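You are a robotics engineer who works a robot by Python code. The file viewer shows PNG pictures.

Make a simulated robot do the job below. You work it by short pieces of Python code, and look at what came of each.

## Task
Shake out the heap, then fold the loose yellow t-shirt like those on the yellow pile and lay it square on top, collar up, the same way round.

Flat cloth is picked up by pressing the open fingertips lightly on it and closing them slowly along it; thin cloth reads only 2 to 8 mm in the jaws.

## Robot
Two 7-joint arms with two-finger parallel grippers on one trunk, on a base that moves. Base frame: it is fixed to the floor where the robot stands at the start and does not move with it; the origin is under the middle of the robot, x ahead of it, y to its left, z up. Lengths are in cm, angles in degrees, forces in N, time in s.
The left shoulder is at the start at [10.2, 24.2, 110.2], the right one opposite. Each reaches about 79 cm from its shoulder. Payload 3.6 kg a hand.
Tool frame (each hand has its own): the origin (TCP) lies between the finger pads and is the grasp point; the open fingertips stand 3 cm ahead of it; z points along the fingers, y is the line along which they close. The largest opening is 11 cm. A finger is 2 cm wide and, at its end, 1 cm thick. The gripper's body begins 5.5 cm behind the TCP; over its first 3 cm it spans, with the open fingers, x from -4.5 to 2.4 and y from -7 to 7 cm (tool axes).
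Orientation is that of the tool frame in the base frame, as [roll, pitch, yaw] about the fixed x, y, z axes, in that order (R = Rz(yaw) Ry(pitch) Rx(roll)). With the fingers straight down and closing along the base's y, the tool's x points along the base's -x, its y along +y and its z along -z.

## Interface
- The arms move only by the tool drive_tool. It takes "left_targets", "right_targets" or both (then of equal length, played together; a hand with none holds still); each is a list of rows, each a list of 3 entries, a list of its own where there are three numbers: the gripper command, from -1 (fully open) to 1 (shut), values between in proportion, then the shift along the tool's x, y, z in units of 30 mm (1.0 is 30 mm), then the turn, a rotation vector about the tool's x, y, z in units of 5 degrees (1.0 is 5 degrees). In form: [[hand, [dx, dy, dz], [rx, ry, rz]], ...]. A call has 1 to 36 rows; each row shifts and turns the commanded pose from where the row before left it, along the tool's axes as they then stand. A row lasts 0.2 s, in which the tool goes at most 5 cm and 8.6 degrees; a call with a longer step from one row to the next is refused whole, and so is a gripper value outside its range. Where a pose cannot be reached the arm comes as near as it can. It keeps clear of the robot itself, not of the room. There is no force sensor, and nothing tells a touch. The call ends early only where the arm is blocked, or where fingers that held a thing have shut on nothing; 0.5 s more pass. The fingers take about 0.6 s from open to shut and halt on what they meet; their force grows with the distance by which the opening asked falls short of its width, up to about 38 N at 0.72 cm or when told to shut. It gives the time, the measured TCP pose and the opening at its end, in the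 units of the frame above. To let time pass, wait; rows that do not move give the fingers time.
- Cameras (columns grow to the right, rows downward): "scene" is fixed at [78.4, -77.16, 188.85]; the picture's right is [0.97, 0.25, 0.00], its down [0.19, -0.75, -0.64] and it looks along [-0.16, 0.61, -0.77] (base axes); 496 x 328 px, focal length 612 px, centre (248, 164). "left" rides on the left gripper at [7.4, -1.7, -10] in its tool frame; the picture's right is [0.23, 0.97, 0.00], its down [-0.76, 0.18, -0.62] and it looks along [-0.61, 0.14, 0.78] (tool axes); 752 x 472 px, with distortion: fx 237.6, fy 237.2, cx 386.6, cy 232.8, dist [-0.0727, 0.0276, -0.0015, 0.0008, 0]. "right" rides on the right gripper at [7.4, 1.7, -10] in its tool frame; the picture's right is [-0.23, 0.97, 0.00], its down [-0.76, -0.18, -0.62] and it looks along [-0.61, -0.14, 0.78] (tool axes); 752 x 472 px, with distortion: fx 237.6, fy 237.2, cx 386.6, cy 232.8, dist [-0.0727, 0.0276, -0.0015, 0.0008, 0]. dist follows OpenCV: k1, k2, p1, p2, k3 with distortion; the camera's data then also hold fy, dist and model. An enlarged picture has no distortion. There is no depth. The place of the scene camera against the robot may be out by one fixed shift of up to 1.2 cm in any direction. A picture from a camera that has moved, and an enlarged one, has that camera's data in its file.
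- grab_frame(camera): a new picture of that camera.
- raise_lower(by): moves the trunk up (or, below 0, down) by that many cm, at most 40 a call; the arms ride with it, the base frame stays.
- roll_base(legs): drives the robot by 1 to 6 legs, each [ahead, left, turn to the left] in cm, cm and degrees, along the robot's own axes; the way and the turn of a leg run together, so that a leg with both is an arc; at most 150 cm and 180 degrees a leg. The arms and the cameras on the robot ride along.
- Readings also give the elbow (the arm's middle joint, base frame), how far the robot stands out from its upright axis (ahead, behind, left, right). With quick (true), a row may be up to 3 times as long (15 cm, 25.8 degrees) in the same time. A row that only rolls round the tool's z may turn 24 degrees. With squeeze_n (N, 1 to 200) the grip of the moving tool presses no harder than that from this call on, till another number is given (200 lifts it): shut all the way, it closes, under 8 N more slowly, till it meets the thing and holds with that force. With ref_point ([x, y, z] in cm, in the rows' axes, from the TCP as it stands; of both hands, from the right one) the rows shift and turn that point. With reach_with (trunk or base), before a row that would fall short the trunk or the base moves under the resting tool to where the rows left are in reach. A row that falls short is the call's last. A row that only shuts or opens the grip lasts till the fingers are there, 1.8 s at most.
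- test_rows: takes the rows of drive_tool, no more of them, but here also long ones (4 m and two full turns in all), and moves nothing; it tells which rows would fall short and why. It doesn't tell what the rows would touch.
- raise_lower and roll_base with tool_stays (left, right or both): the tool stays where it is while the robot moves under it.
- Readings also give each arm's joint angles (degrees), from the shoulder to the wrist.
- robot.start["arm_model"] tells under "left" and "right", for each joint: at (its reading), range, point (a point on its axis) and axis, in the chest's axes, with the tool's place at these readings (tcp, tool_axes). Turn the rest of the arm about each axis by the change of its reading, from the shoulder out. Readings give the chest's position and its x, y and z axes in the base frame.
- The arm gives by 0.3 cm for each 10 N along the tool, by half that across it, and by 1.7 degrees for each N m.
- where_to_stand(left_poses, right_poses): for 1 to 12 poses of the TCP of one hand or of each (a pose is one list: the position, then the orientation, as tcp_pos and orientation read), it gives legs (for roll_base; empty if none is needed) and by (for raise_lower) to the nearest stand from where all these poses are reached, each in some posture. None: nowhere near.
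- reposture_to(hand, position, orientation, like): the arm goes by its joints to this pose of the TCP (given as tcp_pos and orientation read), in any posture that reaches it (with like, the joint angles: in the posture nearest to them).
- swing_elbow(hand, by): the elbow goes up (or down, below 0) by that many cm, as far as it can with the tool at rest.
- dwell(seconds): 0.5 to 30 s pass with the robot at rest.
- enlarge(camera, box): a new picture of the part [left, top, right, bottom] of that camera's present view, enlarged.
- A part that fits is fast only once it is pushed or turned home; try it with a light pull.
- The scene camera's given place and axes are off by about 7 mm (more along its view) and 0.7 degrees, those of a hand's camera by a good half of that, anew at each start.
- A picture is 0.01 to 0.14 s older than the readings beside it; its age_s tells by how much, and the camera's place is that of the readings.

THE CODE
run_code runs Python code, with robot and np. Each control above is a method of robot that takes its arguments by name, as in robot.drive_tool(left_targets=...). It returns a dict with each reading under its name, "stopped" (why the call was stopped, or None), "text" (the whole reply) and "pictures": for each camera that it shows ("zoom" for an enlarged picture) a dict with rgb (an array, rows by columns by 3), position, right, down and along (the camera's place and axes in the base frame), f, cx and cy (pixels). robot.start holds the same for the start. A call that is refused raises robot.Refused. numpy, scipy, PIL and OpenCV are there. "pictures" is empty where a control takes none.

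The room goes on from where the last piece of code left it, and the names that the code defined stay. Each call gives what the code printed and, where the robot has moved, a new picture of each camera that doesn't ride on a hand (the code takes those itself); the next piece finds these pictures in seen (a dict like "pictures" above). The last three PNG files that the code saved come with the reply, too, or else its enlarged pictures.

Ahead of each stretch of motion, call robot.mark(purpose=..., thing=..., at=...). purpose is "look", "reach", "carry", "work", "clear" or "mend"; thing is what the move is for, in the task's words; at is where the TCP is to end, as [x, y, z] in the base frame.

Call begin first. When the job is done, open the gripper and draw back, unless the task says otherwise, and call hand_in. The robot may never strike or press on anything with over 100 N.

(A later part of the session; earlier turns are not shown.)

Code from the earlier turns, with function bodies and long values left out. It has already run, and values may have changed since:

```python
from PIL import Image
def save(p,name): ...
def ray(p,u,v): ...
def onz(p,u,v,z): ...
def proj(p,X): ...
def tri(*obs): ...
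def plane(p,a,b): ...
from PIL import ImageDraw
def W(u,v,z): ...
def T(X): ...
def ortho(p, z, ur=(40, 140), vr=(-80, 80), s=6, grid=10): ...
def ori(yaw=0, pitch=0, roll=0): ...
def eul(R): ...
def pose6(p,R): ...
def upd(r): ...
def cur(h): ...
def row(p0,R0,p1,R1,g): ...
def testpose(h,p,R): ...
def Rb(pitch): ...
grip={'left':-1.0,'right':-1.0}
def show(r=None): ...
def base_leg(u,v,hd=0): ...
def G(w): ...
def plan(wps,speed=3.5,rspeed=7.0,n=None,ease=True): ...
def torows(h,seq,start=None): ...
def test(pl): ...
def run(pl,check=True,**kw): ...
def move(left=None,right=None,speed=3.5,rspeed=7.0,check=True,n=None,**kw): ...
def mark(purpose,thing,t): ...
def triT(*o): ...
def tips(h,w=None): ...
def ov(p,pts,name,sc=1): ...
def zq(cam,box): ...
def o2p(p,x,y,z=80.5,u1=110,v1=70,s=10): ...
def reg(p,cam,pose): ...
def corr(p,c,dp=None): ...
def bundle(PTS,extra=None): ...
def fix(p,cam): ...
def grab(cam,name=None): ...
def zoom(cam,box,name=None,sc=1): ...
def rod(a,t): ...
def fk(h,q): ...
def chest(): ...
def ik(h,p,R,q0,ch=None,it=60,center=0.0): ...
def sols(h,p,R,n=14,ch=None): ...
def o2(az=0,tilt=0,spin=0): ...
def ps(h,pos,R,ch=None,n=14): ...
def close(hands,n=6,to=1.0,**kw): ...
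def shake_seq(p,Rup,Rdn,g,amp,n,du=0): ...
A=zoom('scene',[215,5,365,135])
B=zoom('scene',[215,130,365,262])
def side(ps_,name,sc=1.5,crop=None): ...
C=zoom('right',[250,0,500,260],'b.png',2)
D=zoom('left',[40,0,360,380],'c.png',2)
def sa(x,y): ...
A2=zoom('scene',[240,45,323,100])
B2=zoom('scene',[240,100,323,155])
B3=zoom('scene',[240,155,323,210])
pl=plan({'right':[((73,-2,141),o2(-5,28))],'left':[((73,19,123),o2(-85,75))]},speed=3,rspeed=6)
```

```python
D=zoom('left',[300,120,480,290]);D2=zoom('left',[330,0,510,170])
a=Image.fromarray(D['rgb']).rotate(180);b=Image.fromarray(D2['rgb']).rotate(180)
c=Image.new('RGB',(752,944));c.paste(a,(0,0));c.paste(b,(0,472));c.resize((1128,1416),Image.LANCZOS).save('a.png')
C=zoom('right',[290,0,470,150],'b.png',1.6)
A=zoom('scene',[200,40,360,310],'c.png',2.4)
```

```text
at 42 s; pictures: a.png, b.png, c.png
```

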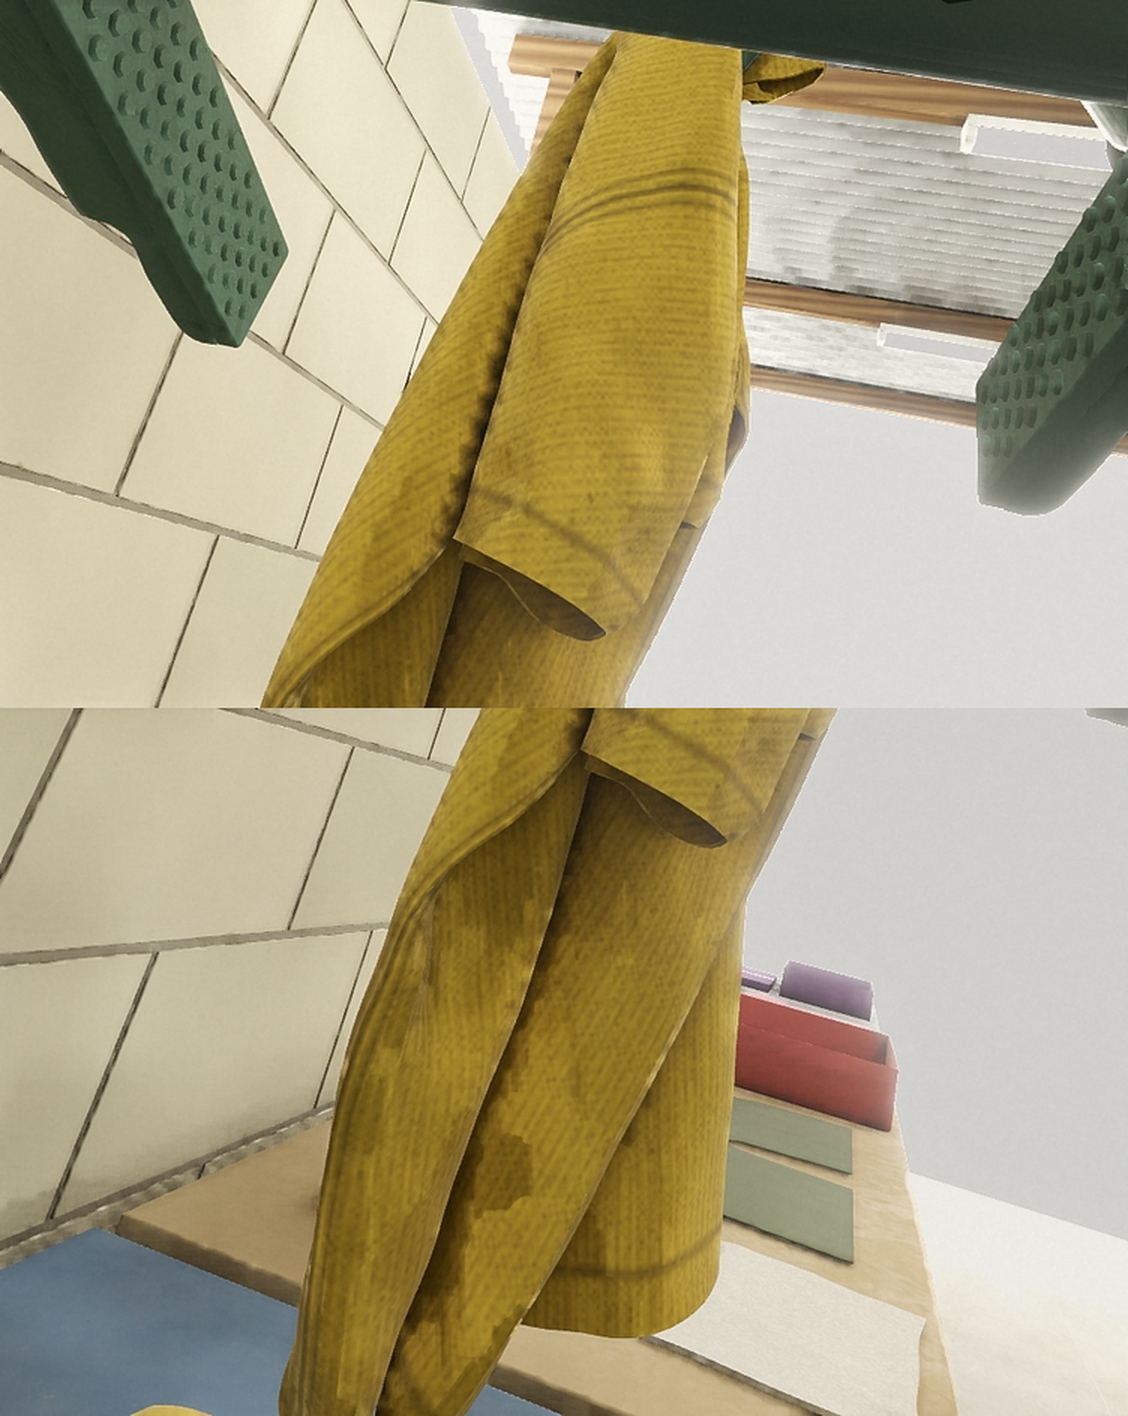

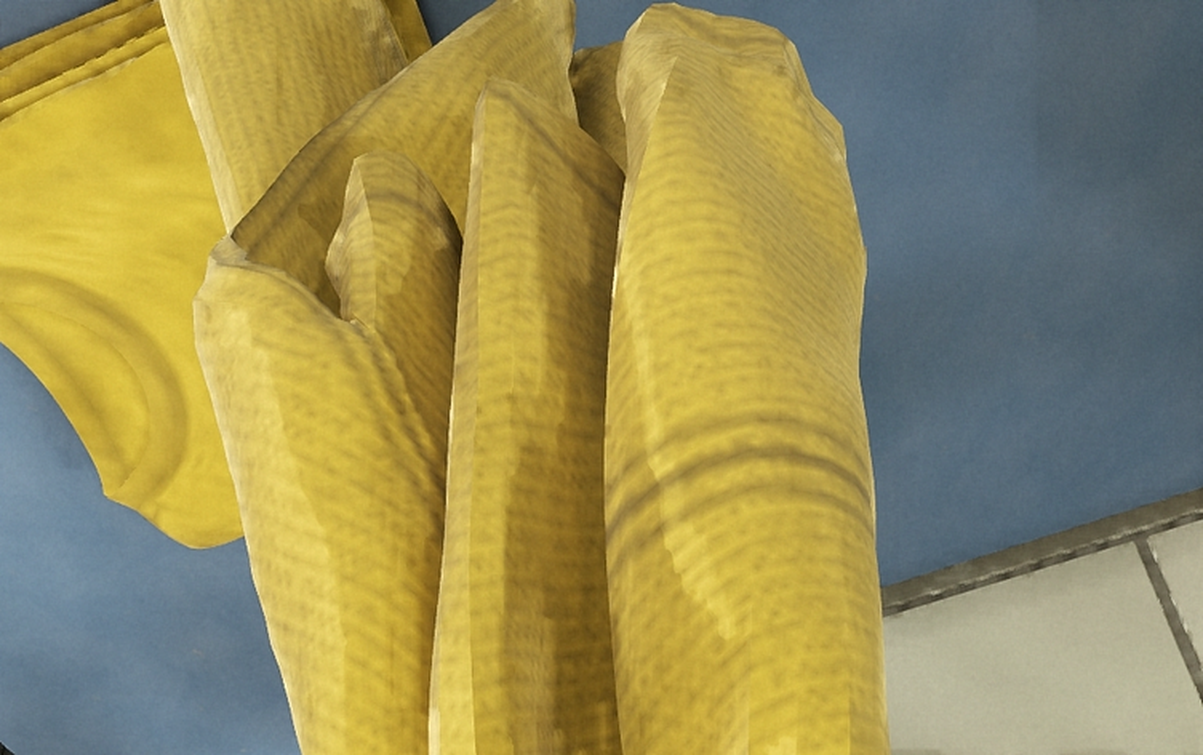

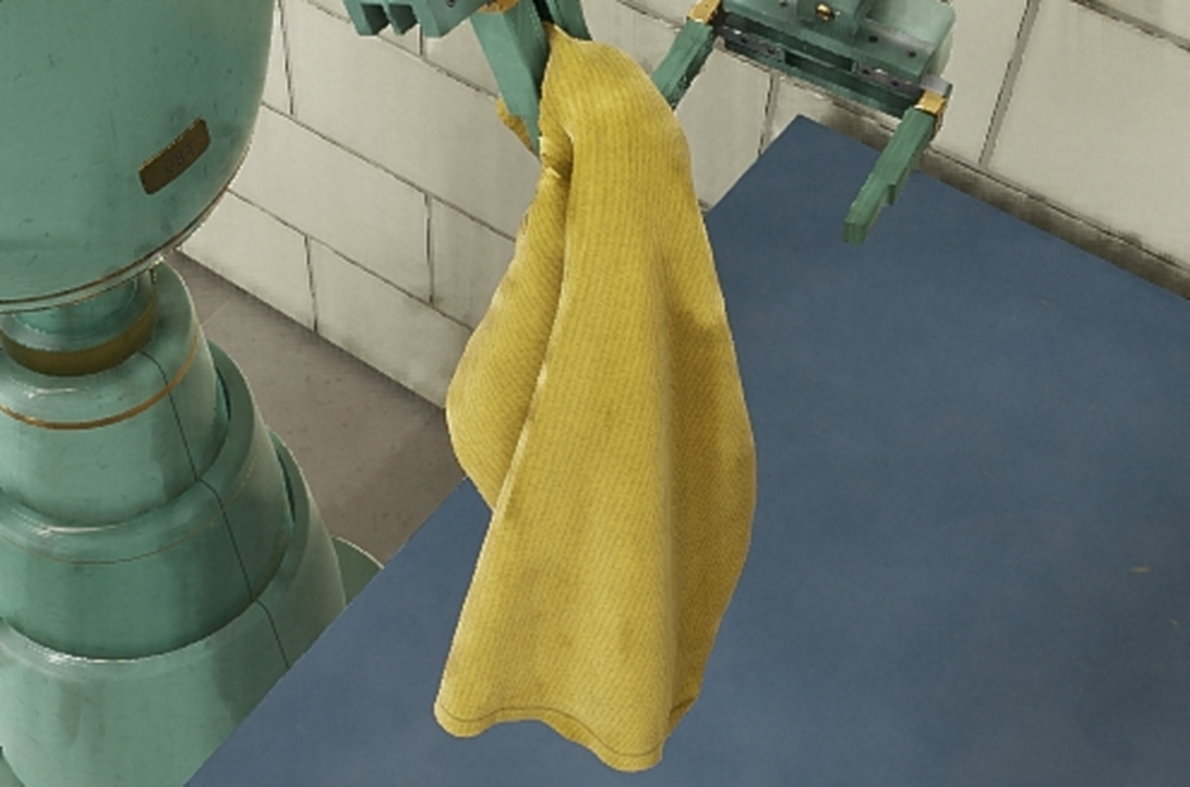

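```python
ps('left',(68.4,8.1,127),o2(-60,80))
pl=plan({'right':[((75,-2,141),o2(-60,28))],'left':[((68.4,8.1,127),o2(-60,80),G(3.5))]},speed=2.5,rspeed=5.5)
print(test(pl))
mark('reach','sleeve of the loose yellow t-shirt',(74,-1.5,126))
if run(pl):
    show()
    Lp=grab('left','l.png');Rp=grab('right','r.png')
```

```text
left (68.4, 8.1, 127) [([64, 36, -65, 120, 50, -36, 41], 24, [50.0, 51.0, 123.0]), ([33, 6, -25, 120, -153, 76, 147], 11, [44.0, 36.0, 109.0]), ([73, 39, -76, 120, -155, 31, -143], 9, [51.0, 52.0, 126.0]), ([116, 31, -126, 120, 138, 31, -50], 21, [52.0, 49.0, 144.0])]
every row is in reach
left T [ 68.3   8.2 127. ] fing [ 0.49 -0.85 -0.17] y [0.87 0.5  0.  ] w 3.5 elb [ 47.  46. 115.] q [46.6, 26.0, -44.6, 120.6, 62.5, -52.2, 22.9]
right T [ 75.   -1.9 141. ] fing [ 0.23 -0.41 -0.88] y [ 0.87  0.5  -0.  ] w 0.45 elb [ 49. -14. 156.] q [137.8, 4.1, -123.6, 64.2, 156.1, -120.2, 145.5]
t 44.4 base [22.4  9.9] 0.0 out [57.0, 32.0, 43.0, 32.0] chest [ 24.   10.2 134.6] [-45.9, 30.4] stopped None
at 45 s; pictures: scene, l.png, r.png
```

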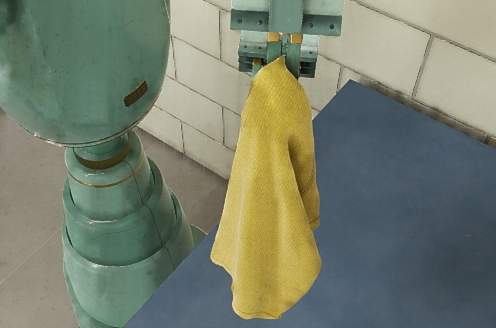

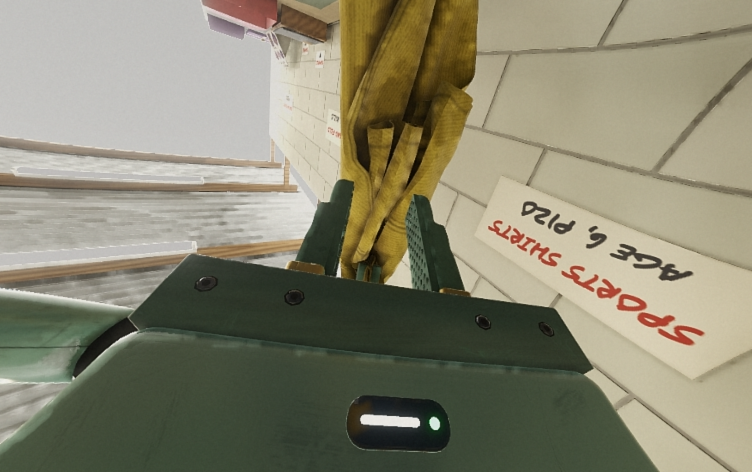

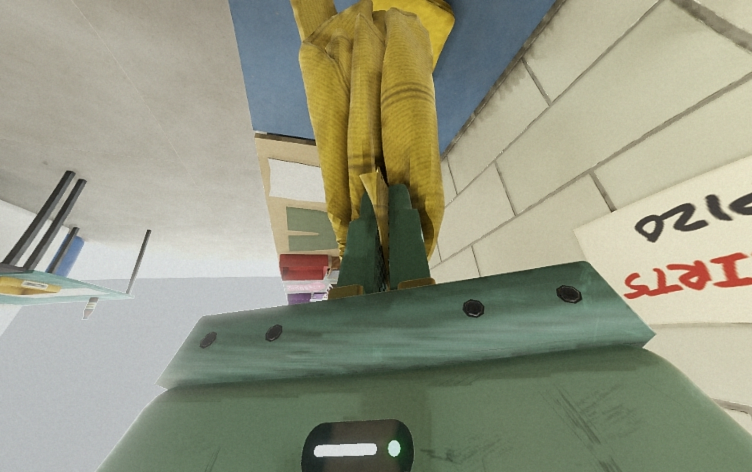

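```python
D=zoom('left',[290,75,490,275])
def bright(p,g=0.7): return Image.fromarray((255*(p['rgb']/255.)**g).astype(np.uint8))
bright(D).resize((1504,944),Image.LANCZOS).save('a.png')
C=zoom('right',[290,0,470,200]);bright(C).resize((1504,944),Image.LANCZOS).save('b.png')
```

```text
at 46 s; pictures: a.png, b.png
```

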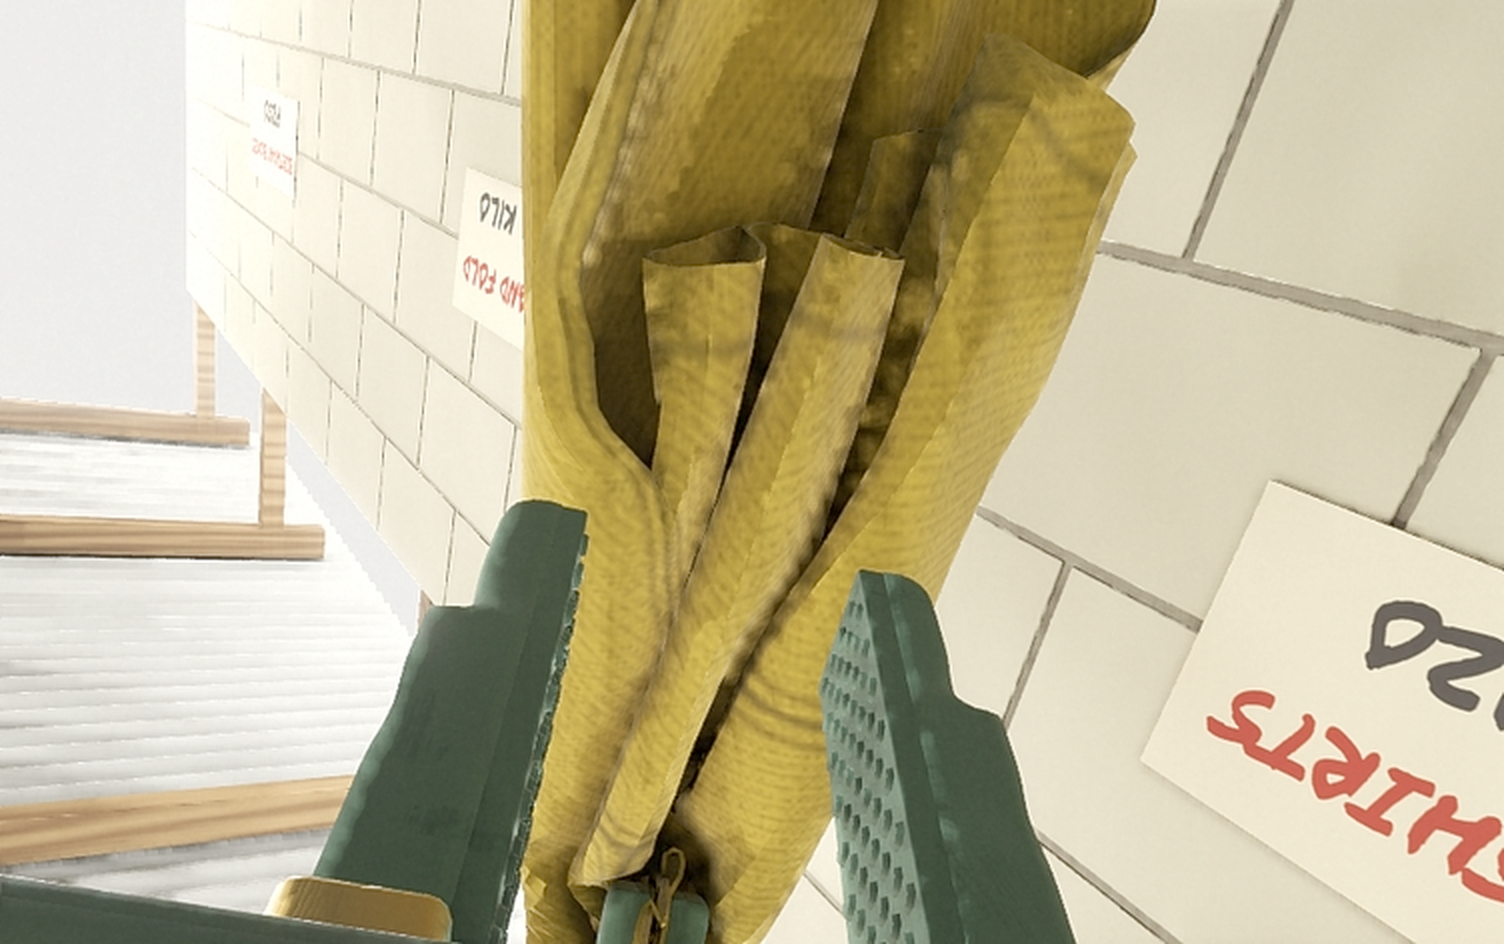

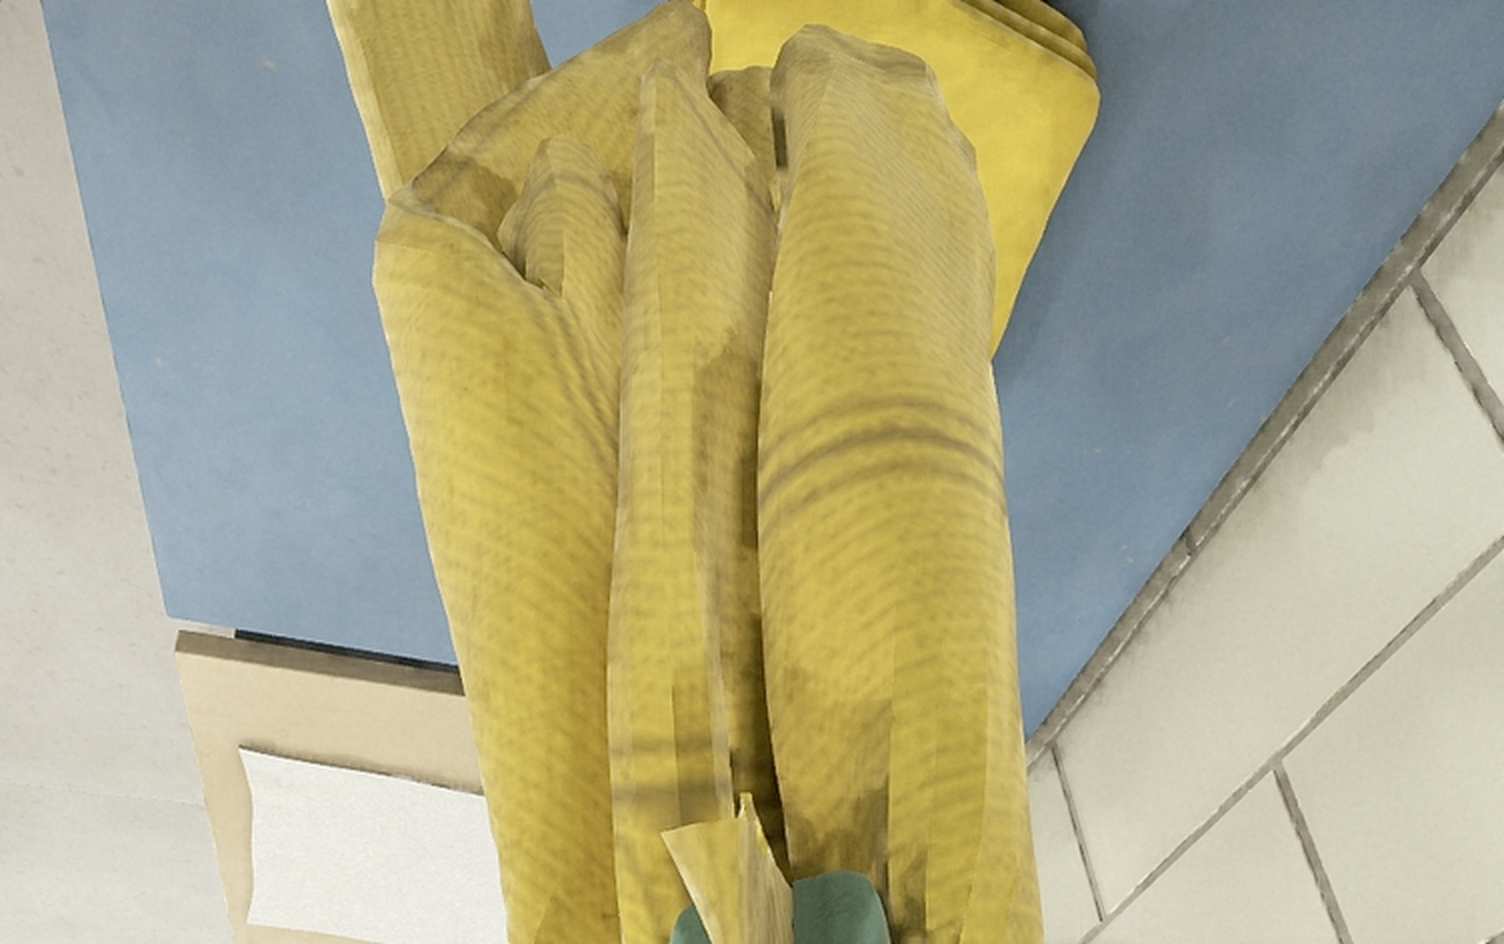

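```python
def intool(h,X):
    p,R=cur(h);return (R.T@(np.array(X)-p)).round(2)
for nm,d_,c_ in [('ridge cuff',(822,235),(655,62)),('ridge cuff2',(903,258),(757,160)),('low cuff',(715,263),(548,140)),('low cuff corner',(643,260),(502,222)),('seam',(603,822),(625,795)),('S1 cuff',(1033,93),(832,75)),('S1 cuff2',(988,35),(800,28)),('armpit',(653,470),(540,290)),('S1 seam',(745,690),(790,465))]:
    X,e=tri((D,d_[0]/2,d_[1]/2),(C,c_[0]/2,c_[1]/2));print(nm,T(X).round(1),e,intool('left',X))
```

```text
ridge cuff [ 74.5  -0.5 122.1] [0.33, 0.33] [ 3.11  0.98 11.31]
ridge cuff2 [ 76.8  -1.1 122.2] [0.58, 0.58] [ 2.71  2.65 12.96]
low cuff [ 72.9  -1.6 123. ] [0.46, 0.46] [ 2.15 -0.95 11.33]
low cuff corner [ 72.2  -3.  123.3] [0.42, 0.42] [ 1.7  -2.23 12.1 ]
seam [ 73.7  -2.7 136.4] [0.33, 0.33] [-11.27  -0.78  10.37]
S1 cuff [ 78.6  -0.8 118.8] [0.57, 0.57] [ 5.91  4.39 14.09]
S1 cuff2 [ 77.6  -0.8 118.2] [0.17, 0.17] [ 6.64  3.54 13.74]
armpit [ 72.7  -1.9 127. ] [0.38, 0.38] [-1.86 -1.28 10.73]
S1 seam [ 75.8  -0.8 131.7] [0.15, 0.15] [-6.56  1.99 10.56]
at 46 s; pictures: none, as the robot has not moved
```

```python
def overlay(p,polys,name,sc=2,g=0.7):
    im=bright(p,g);im=im.resize((int(im.width*sc),int(im.height*sc)),Image.LANCZOS);d=ImageDraw.Draw(im)
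    for pts,c in polys:
        q=proj(p,pts)*sc;d.line([tuple(x) for x in q]+[tuple(q[0])],fill=c,width=2)
    im.save(name)
pL,RL=cur('left')
def foot(x,y,z,w): return [[pL+RL@np.array([x+a,y+s*(w/2+b),z]) for a,b in((-1,0),(1,0),(1,1),(-1,1))] for s in(-1,1)]
polys=[(f,'red') for f in foot(1.5,1.55,11.5,2.0)]+[(f,'blue') for f in foot(1.5,1.55,14,2.0)]
overlay(D,polys,'a.png');overlay(C,polys,'b.png')
```

```text
at 46 s; pictures: a.png, b.png
```

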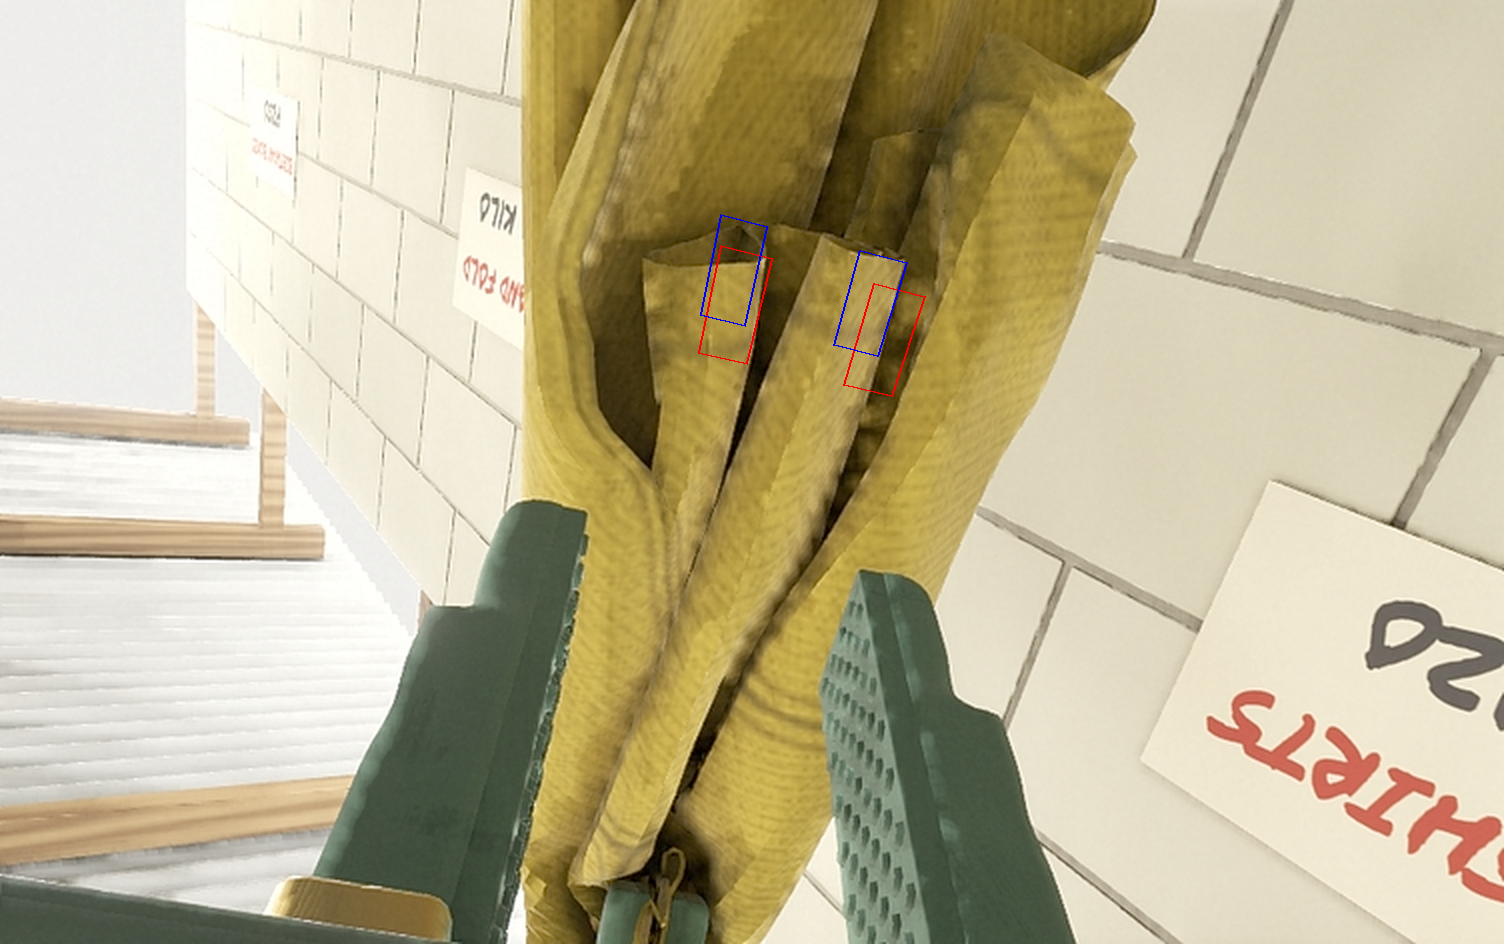

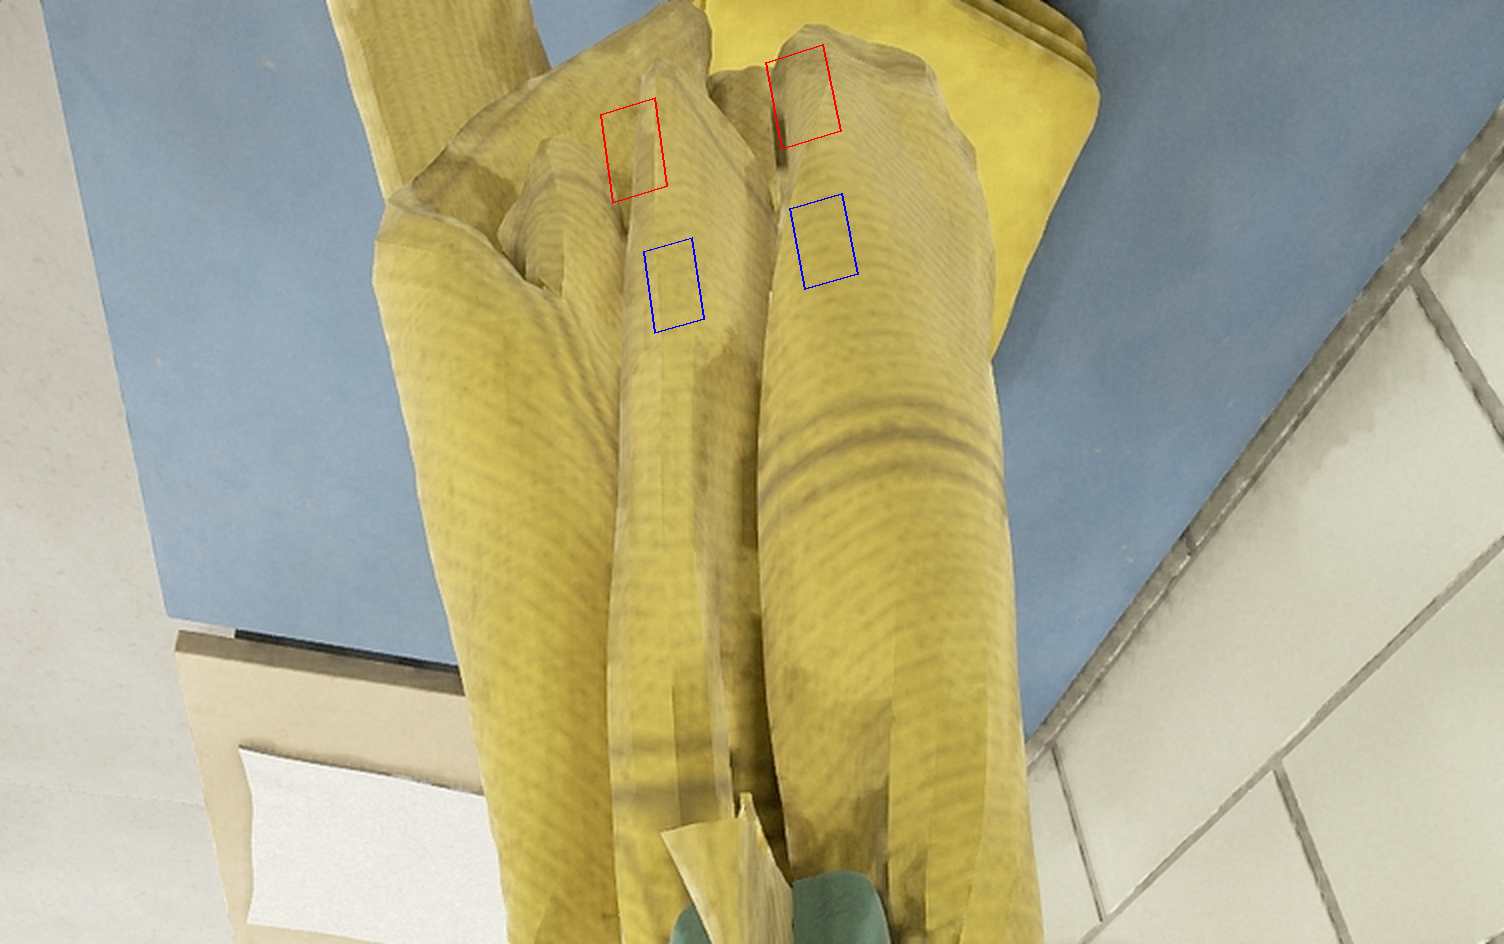

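```python
def rel(h,x,y,z):
    p,R=cur(h);return tuple(T(p+R@np.array([x,y,z])))
w1=rel('left',1.6,2.0,6.0);w2=rel('left',1.6,2.0,11.0)
mark('reach','sleeve of the loose yellow t-shirt',w2)
move(left=[(w1,None,G(2.3)),(w2,None,None)],speed=1.8);show()
D=zoom('left',[290,75,490,275]);bright(D).resize((1128,708),Image.LANCZOS).save('a.png')
C=zoom('right',[290,0,470,200]);bright(C).resize((1128,708),Image.LANCZOS).save('b.png')
```

```text
left T [ 75.3  -0.  123.6] fing [ 0.49 -0.85 -0.17] y [ 0.87  0.5  -0.  ] w 2.3 elb [ 51.  38. 116.] q [51.9, 10.9, -50.7, 95.6, 59.4, -42.1, 10.6]
right T [ 75.  -2. 141.] fing [ 0.24 -0.41 -0.88] y [0.87 0.5  0.  ] w 0.45 elb [ 49. -14. 156.] q [137.8, 4.2, -123.6, 64.3, 156.0, -120.1, 145.4]
t 48.1 base [22.4  9.9] 0.0 out [57.0, 32.0, 34.0, 32.0] chest [ 24.   10.1 134.6] [-45.9, 30.4] stopped None
at 49 s; pictures: scene, a.png, b.png
```

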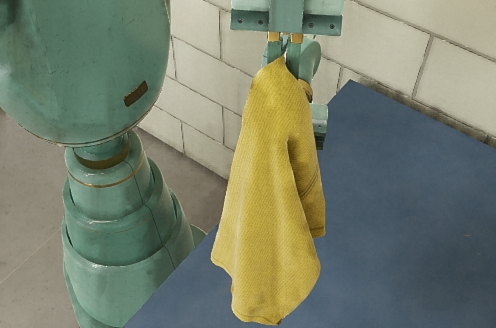

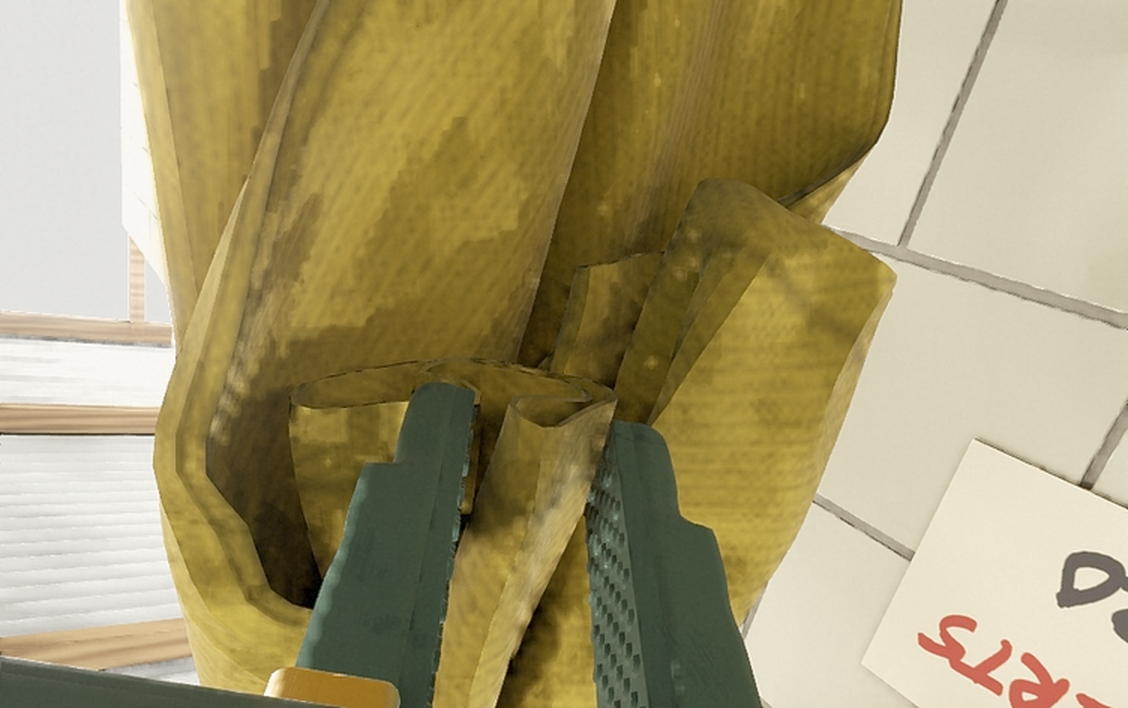

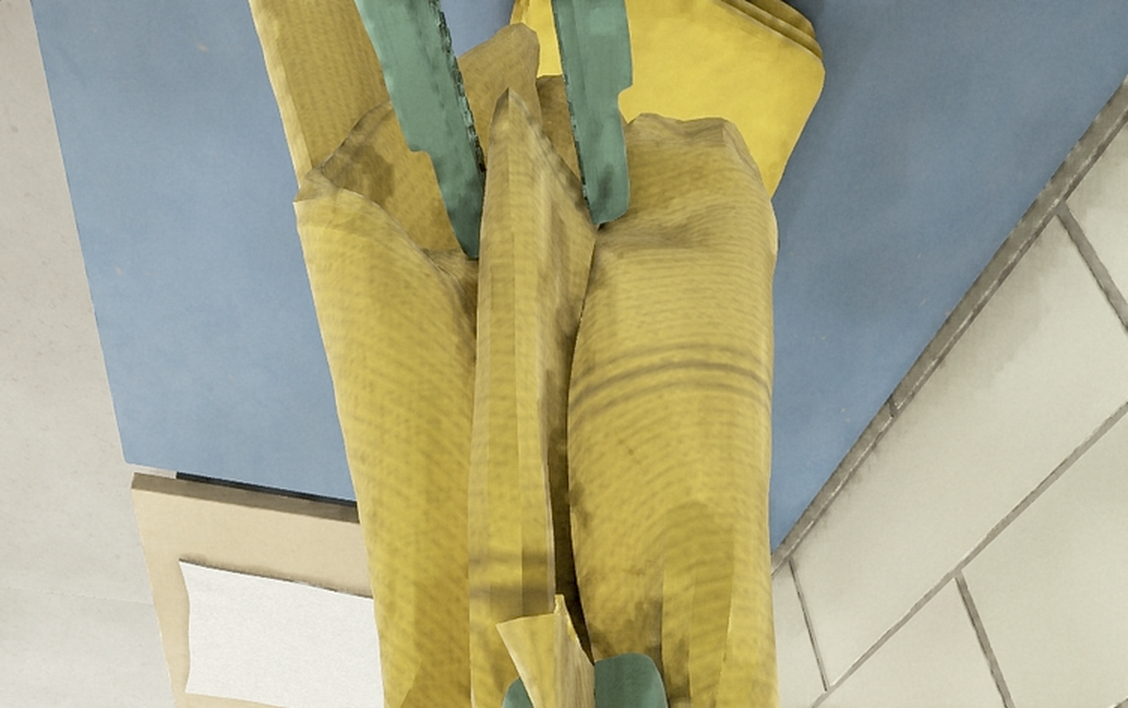

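```python
r=upd(robot.drive_tool(left_targets=[[G(1.5),[0,0,0.12],[0,0,0]],[1.0,[0,0,0.06],[0,0,0]],[1.0,[0,0,0],[0,0,0]]]));grip['left']=1.0;show()
D=zoom('left',[290,75,490,275]);bright(D).resize((1128,708),Image.LANCZOS).save('a.png')
C=zoom('right',[290,0,470,200]);bright(C).resize((1128,708),Image.LANCZOS).save('b.png')
```

```text
left T [ 75.7  -0.4 123.5] fing [ 0.49 -0.85 -0.17] y [ 0.87  0.5  -0.  ] w 0.3 elb [ 51.  38. 116.] q [52.3, 10.1, -51.0, 94.2, 59.6, -41.5, 9.9]
right T [ 75.  -2. 141.] fing [ 0.24 -0.41 -0.88] y [0.87 0.5  0.  ] w 0.45 elb [ 49. -14. 156.] q [137.8, 4.2, -123.6, 64.3, 156.0, -120.1, 145.4]
t 49.4 base [22.4  9.9] 0.0 out [57.0, 32.0, 34.0, 32.0] chest [ 24.   10.1 134.6] [-45.9, 30.4] stopped None
at 50 s; pictures: scene, a.png, b.png
```

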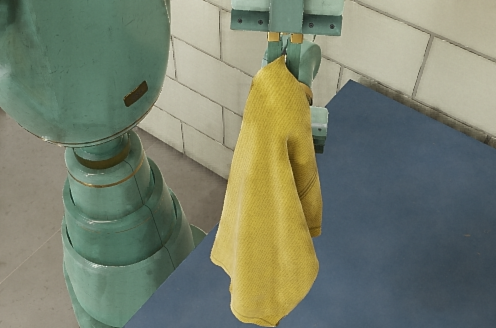

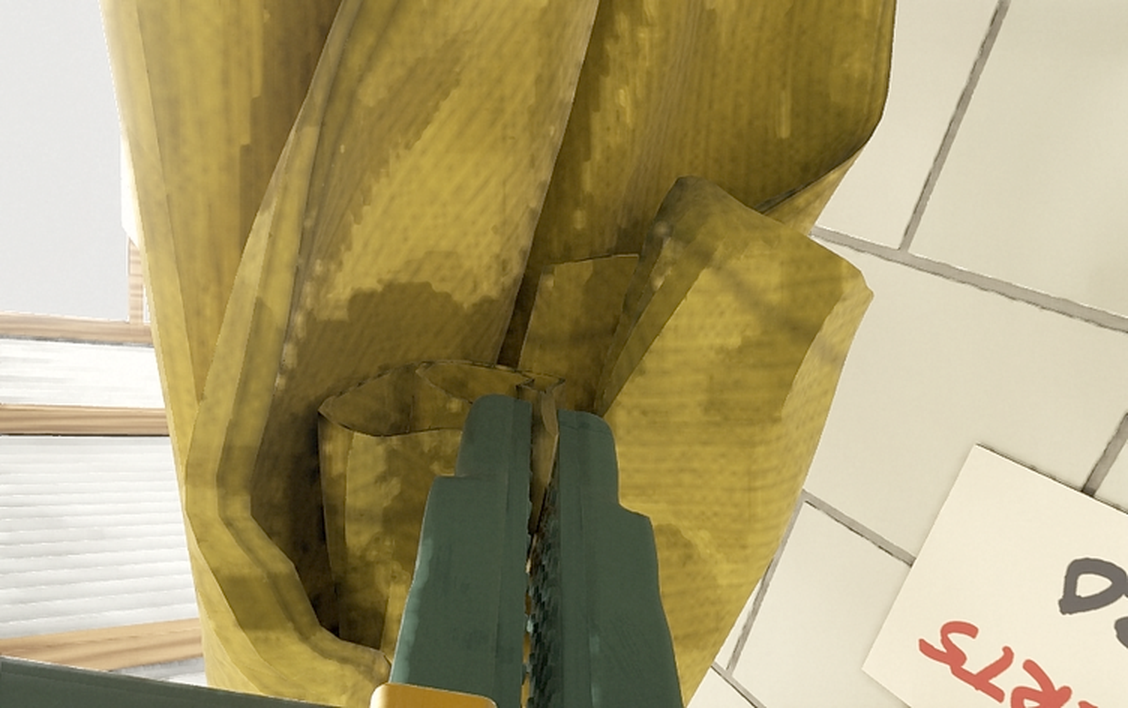

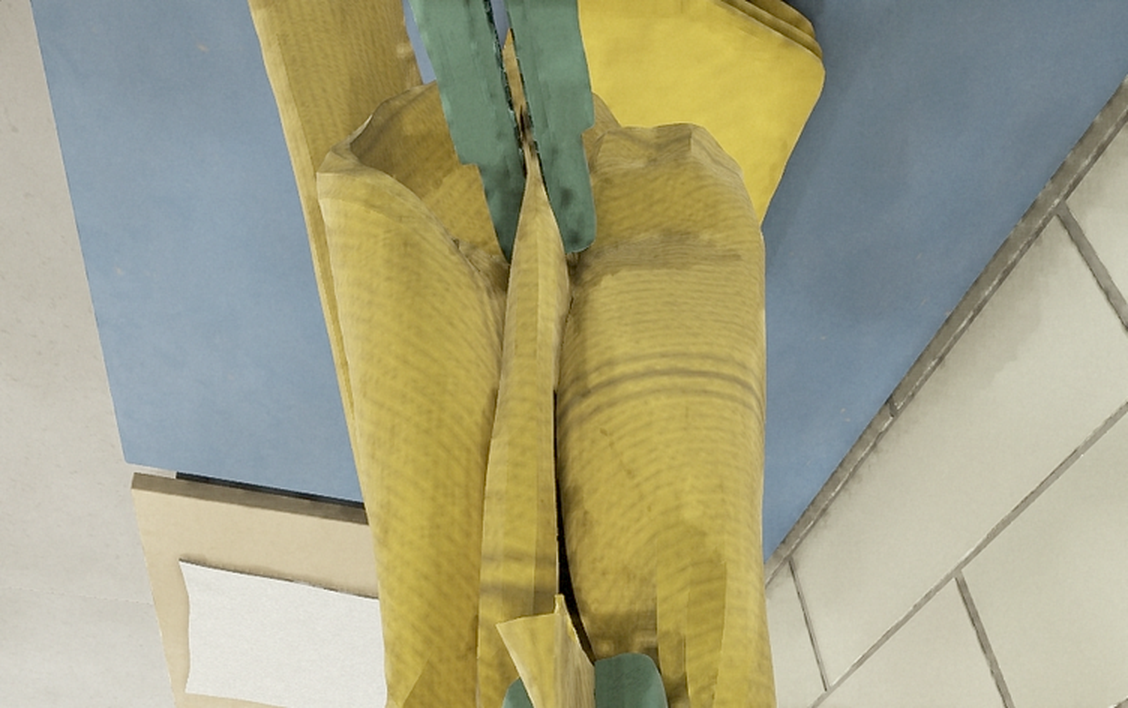

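```python
ps('left',(68,18,146),o2(-85,35))
pl=plan({'left':[((72,10,128),o2(-70,68)),((69,16,138),o2(-80,50)),((68,17,146),o2(-85,35))],
         'right':[((73,-2,141),o2(-40,28)),((71,-2,140),o2(-10,25)),((69,-2,139),o2(20,22))]},speed=3,rspeed=6.5)
print(test(pl))
mark('work','shake out the loose yellow t-shirt',(68,17,146))
if run(pl):
    show()
    Lp=grab('left','l.png');Rp=grab('right','r.png');A=zoom('scene',[170,0,400,310],'c.png',2.4)
```

```text
left (68, 18, 146) [([108, 28, -60, 80, 153, -118, 20], 11, [53.0, 47.0, 143.0]), ([120, 31, -80, 80, -85, 103, 122], 50, [51.0, 48.0, 148.0]), ([154, 20, -138, 80, -161, -81, -34], 3, [42.0, 43.0, 160.0])]
every row is in reach
left T [ 67.8  16.8 146.1] fing [ 0.05 -0.57 -0.82] y [1.   0.09 0.  ] w 0.3 elb [ 53.  46. 145.] q [110.2, 27.1, -64.2, 80.4, 153.3, -113.7, 17.7]
right T [ 69.   -1.9 139.2] fing [ 0.35  0.13 -0.93] y [-0.34  0.94  0.01] w 0.45 elb [ 49. -29. 149.] q [124.8, 34.5, -91.0, 98.7, 136.9, -105.6, 79.9]
t 53.6 base [22.4  9.9] 0.0 out [51.0, 32.0, 44.0, 46.0] chest [ 24.   10.1 134.6] [-45.9, 30.4] stopped None
at 54 s; pictures: scene, l.png, r.png, c.png
```

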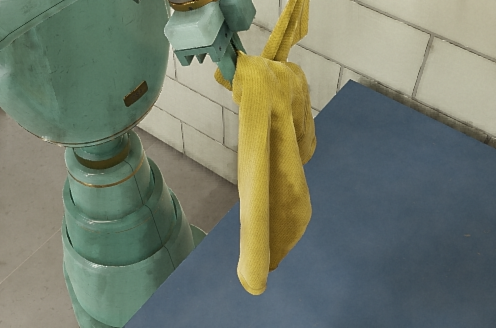

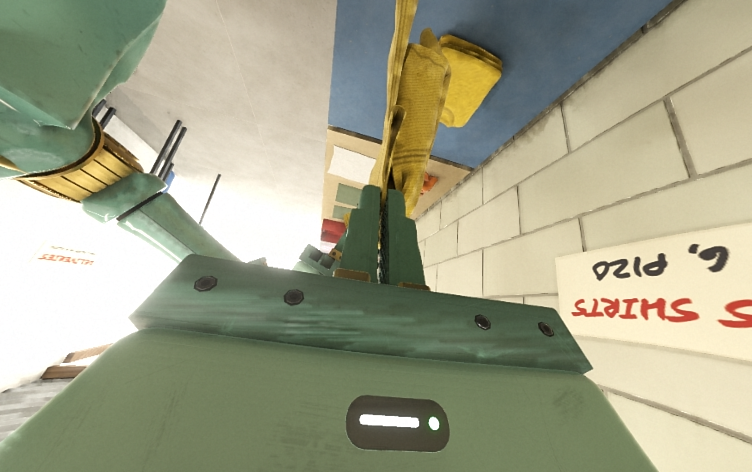

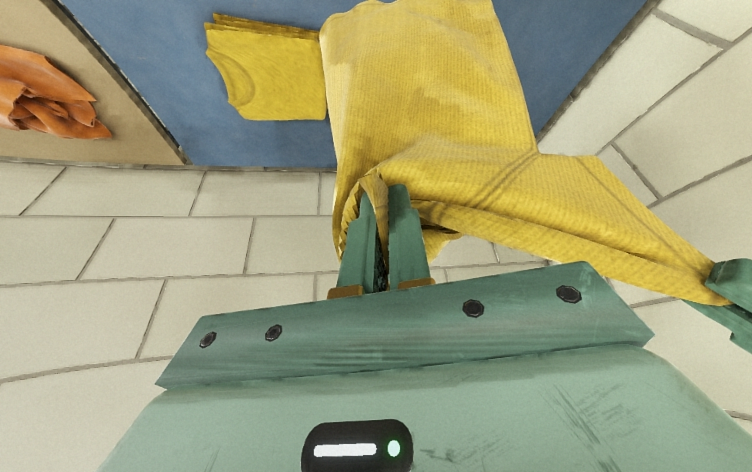

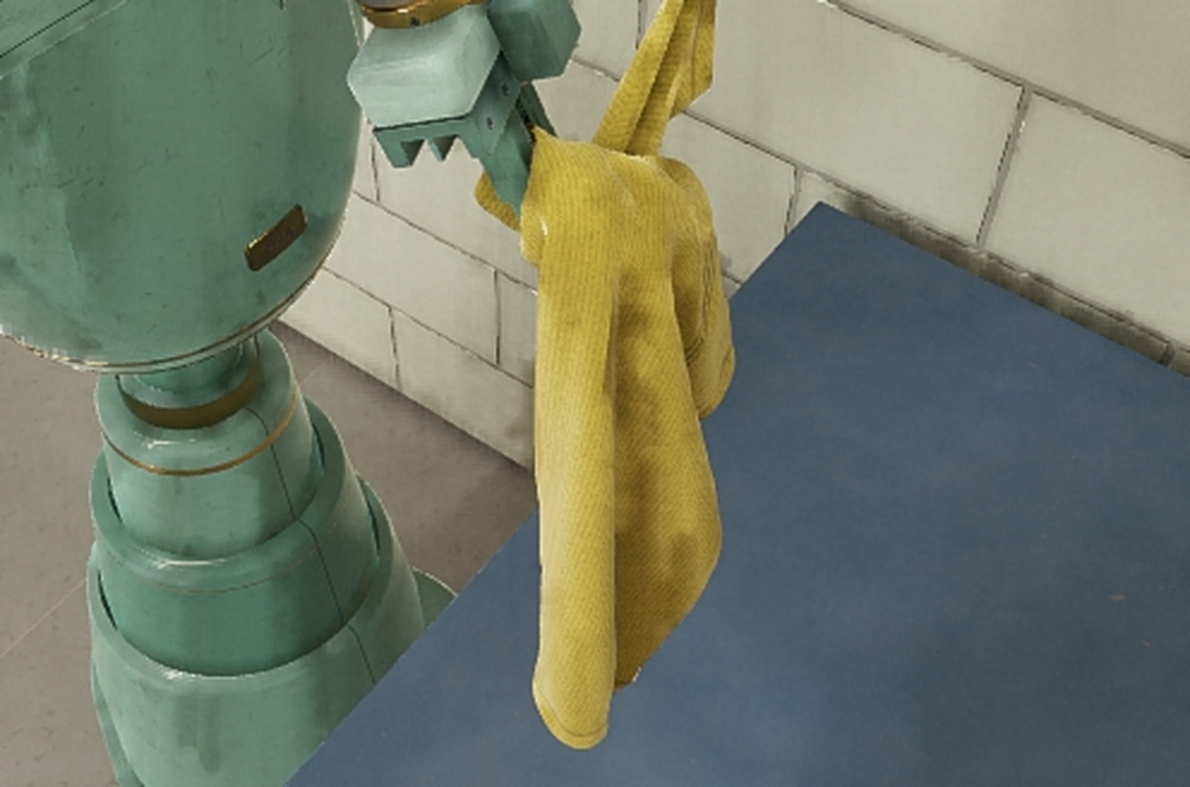

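```python
ps('right',(68,-10,114),o2(75,70))
pl1=plan({'right':[((68.7,-2.1,140),None,G(4)),((66,-8,143),o2(28,25),G(6))],'left':[((68,17,146),None),((68,17,148),None)]},speed=2,rspeed=5)
mark('reach','other sleeve of the loose yellow t-shirt',(68,-10,114))
pl=plan({'right':[((68.7,-2.1,140),None,G(5)),((66,-10,141),o2(30,28),G(6)),((66,-14,128),o2(55,48),G(6)),((68,-10,114),o2(75,70),G(6))],
         'left':[((68,17,146),None),((68,17,147),None),((68,16,151),o2(-85,38)),((68,16,152),o2(-85,40))]},speed=3,rspeed=6)
hold=[(cur('right')[0]+np.array([0,0,0.05*(i+1)]),cur('right')[1],g) for i,g in enumerate((G(3),G(4),G(4)))]
pl['right']=hold+[(p,R,min(g,G(4))) for p,R,g in pl['right']];pl['left']=[(*cur('left'),1.0)]*3+pl['left']
print(test(pl))
if run(pl):
    show()
    Lp=grab('left','l.png');Rp=grab('right','r.png');A=zoom('scene',[170,0,400,310],'c.png',2.4)
```

```text
right (68, -10, 114) [([34, 59, -39, 103, 139, -57, -53], 25, [37.0, -40.0, 121.0]), ([41, 62, -49, 103, -63, 52, 94], 41, [38.0, -41.0, 123.0])]
every row is in reach
left T [ 68.   16.1 152. ] fing [ 0.06 -0.64 -0.77] y [1.   0.09 0.  ] w 0.3 elb [ 53.  44. 147.] q [115.4, 23.3, -62.2, 70.2, 157.7, -115.8, 17.0]
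right T [ 68.1 -10.3 113.9] fing [ 0.25  0.9  -0.35] y [-0.97  0.26 -0.01] w 5.95 elb [ 39. -41. 126.] q [54.3, 66.4, -67.6, 102.8, 154.3, -46.3, -68.4]
t 59.0 base [22.4  9.9] 0.0 out [51.0, 32.0, 42.0, 59.0] chest [ 24.   10.1 134.6] [-45.9, 30.4] stopped None
at 60 s; pictures: scene, l.png, r.png, c.png
```

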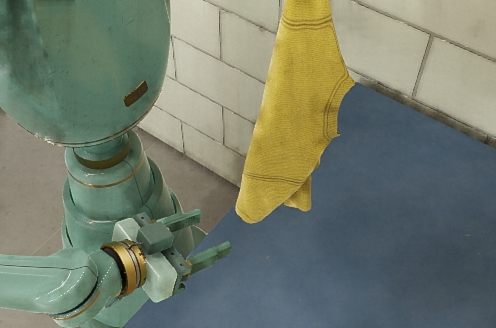

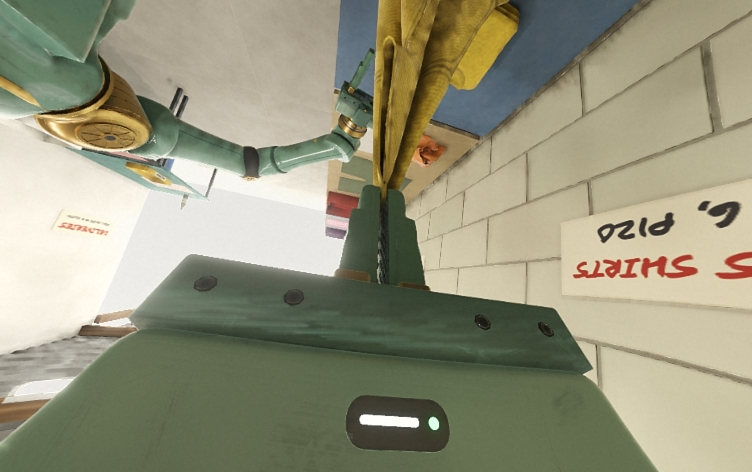

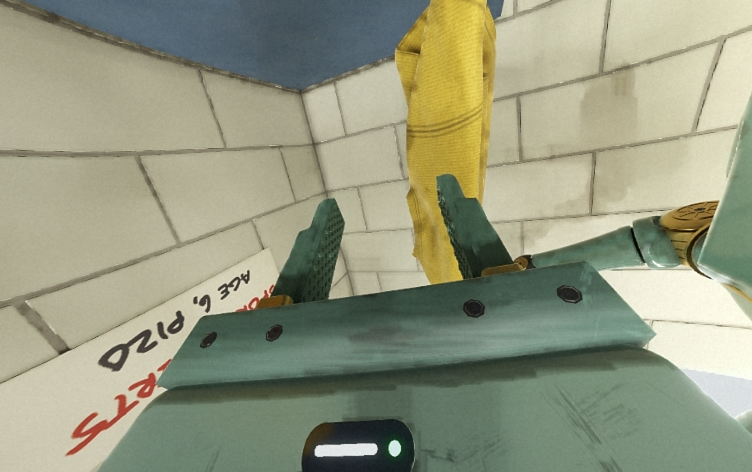

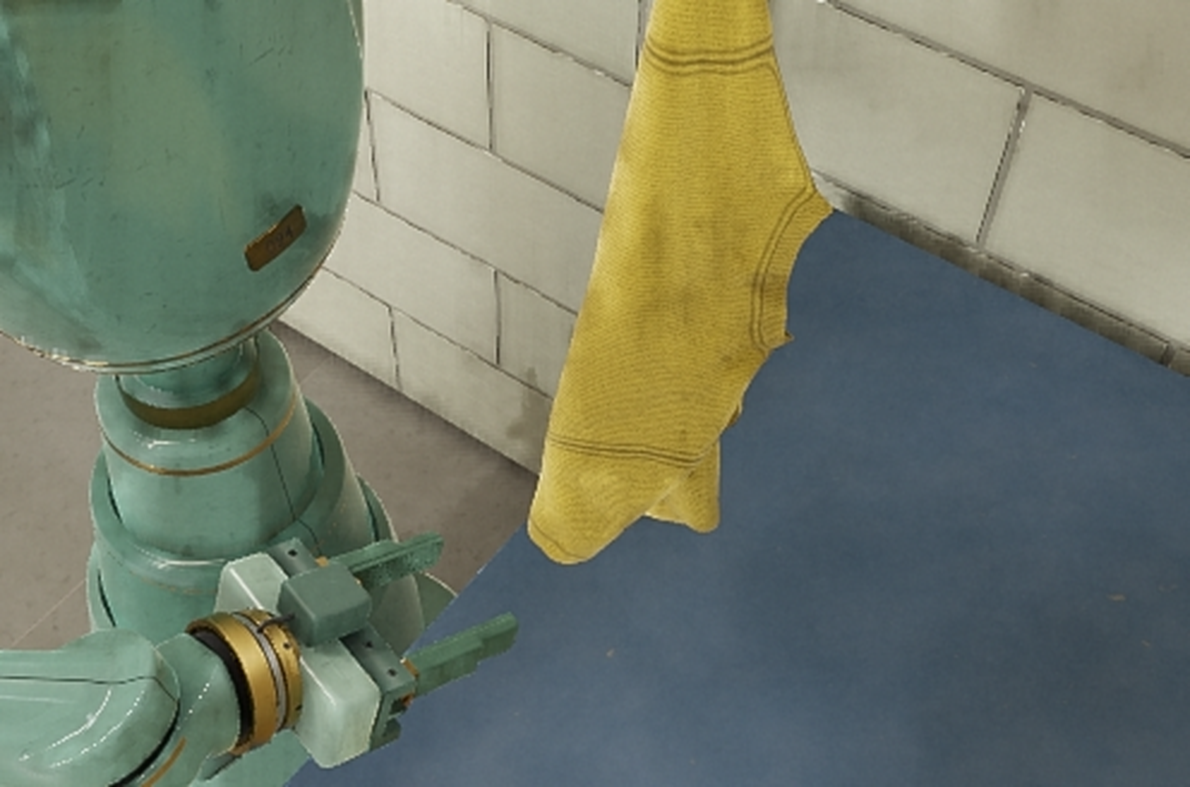

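```python
C=zoom('right',[350,0,540,190],'a.png',2)
A=zoom('scene',[225,120,350,235],'b.png',2.6)
D=zoom('left',[350,0,530,140],'c.png',1.5)
```

```text
at 64 s; pictures: a.png, b.png, c.png
```

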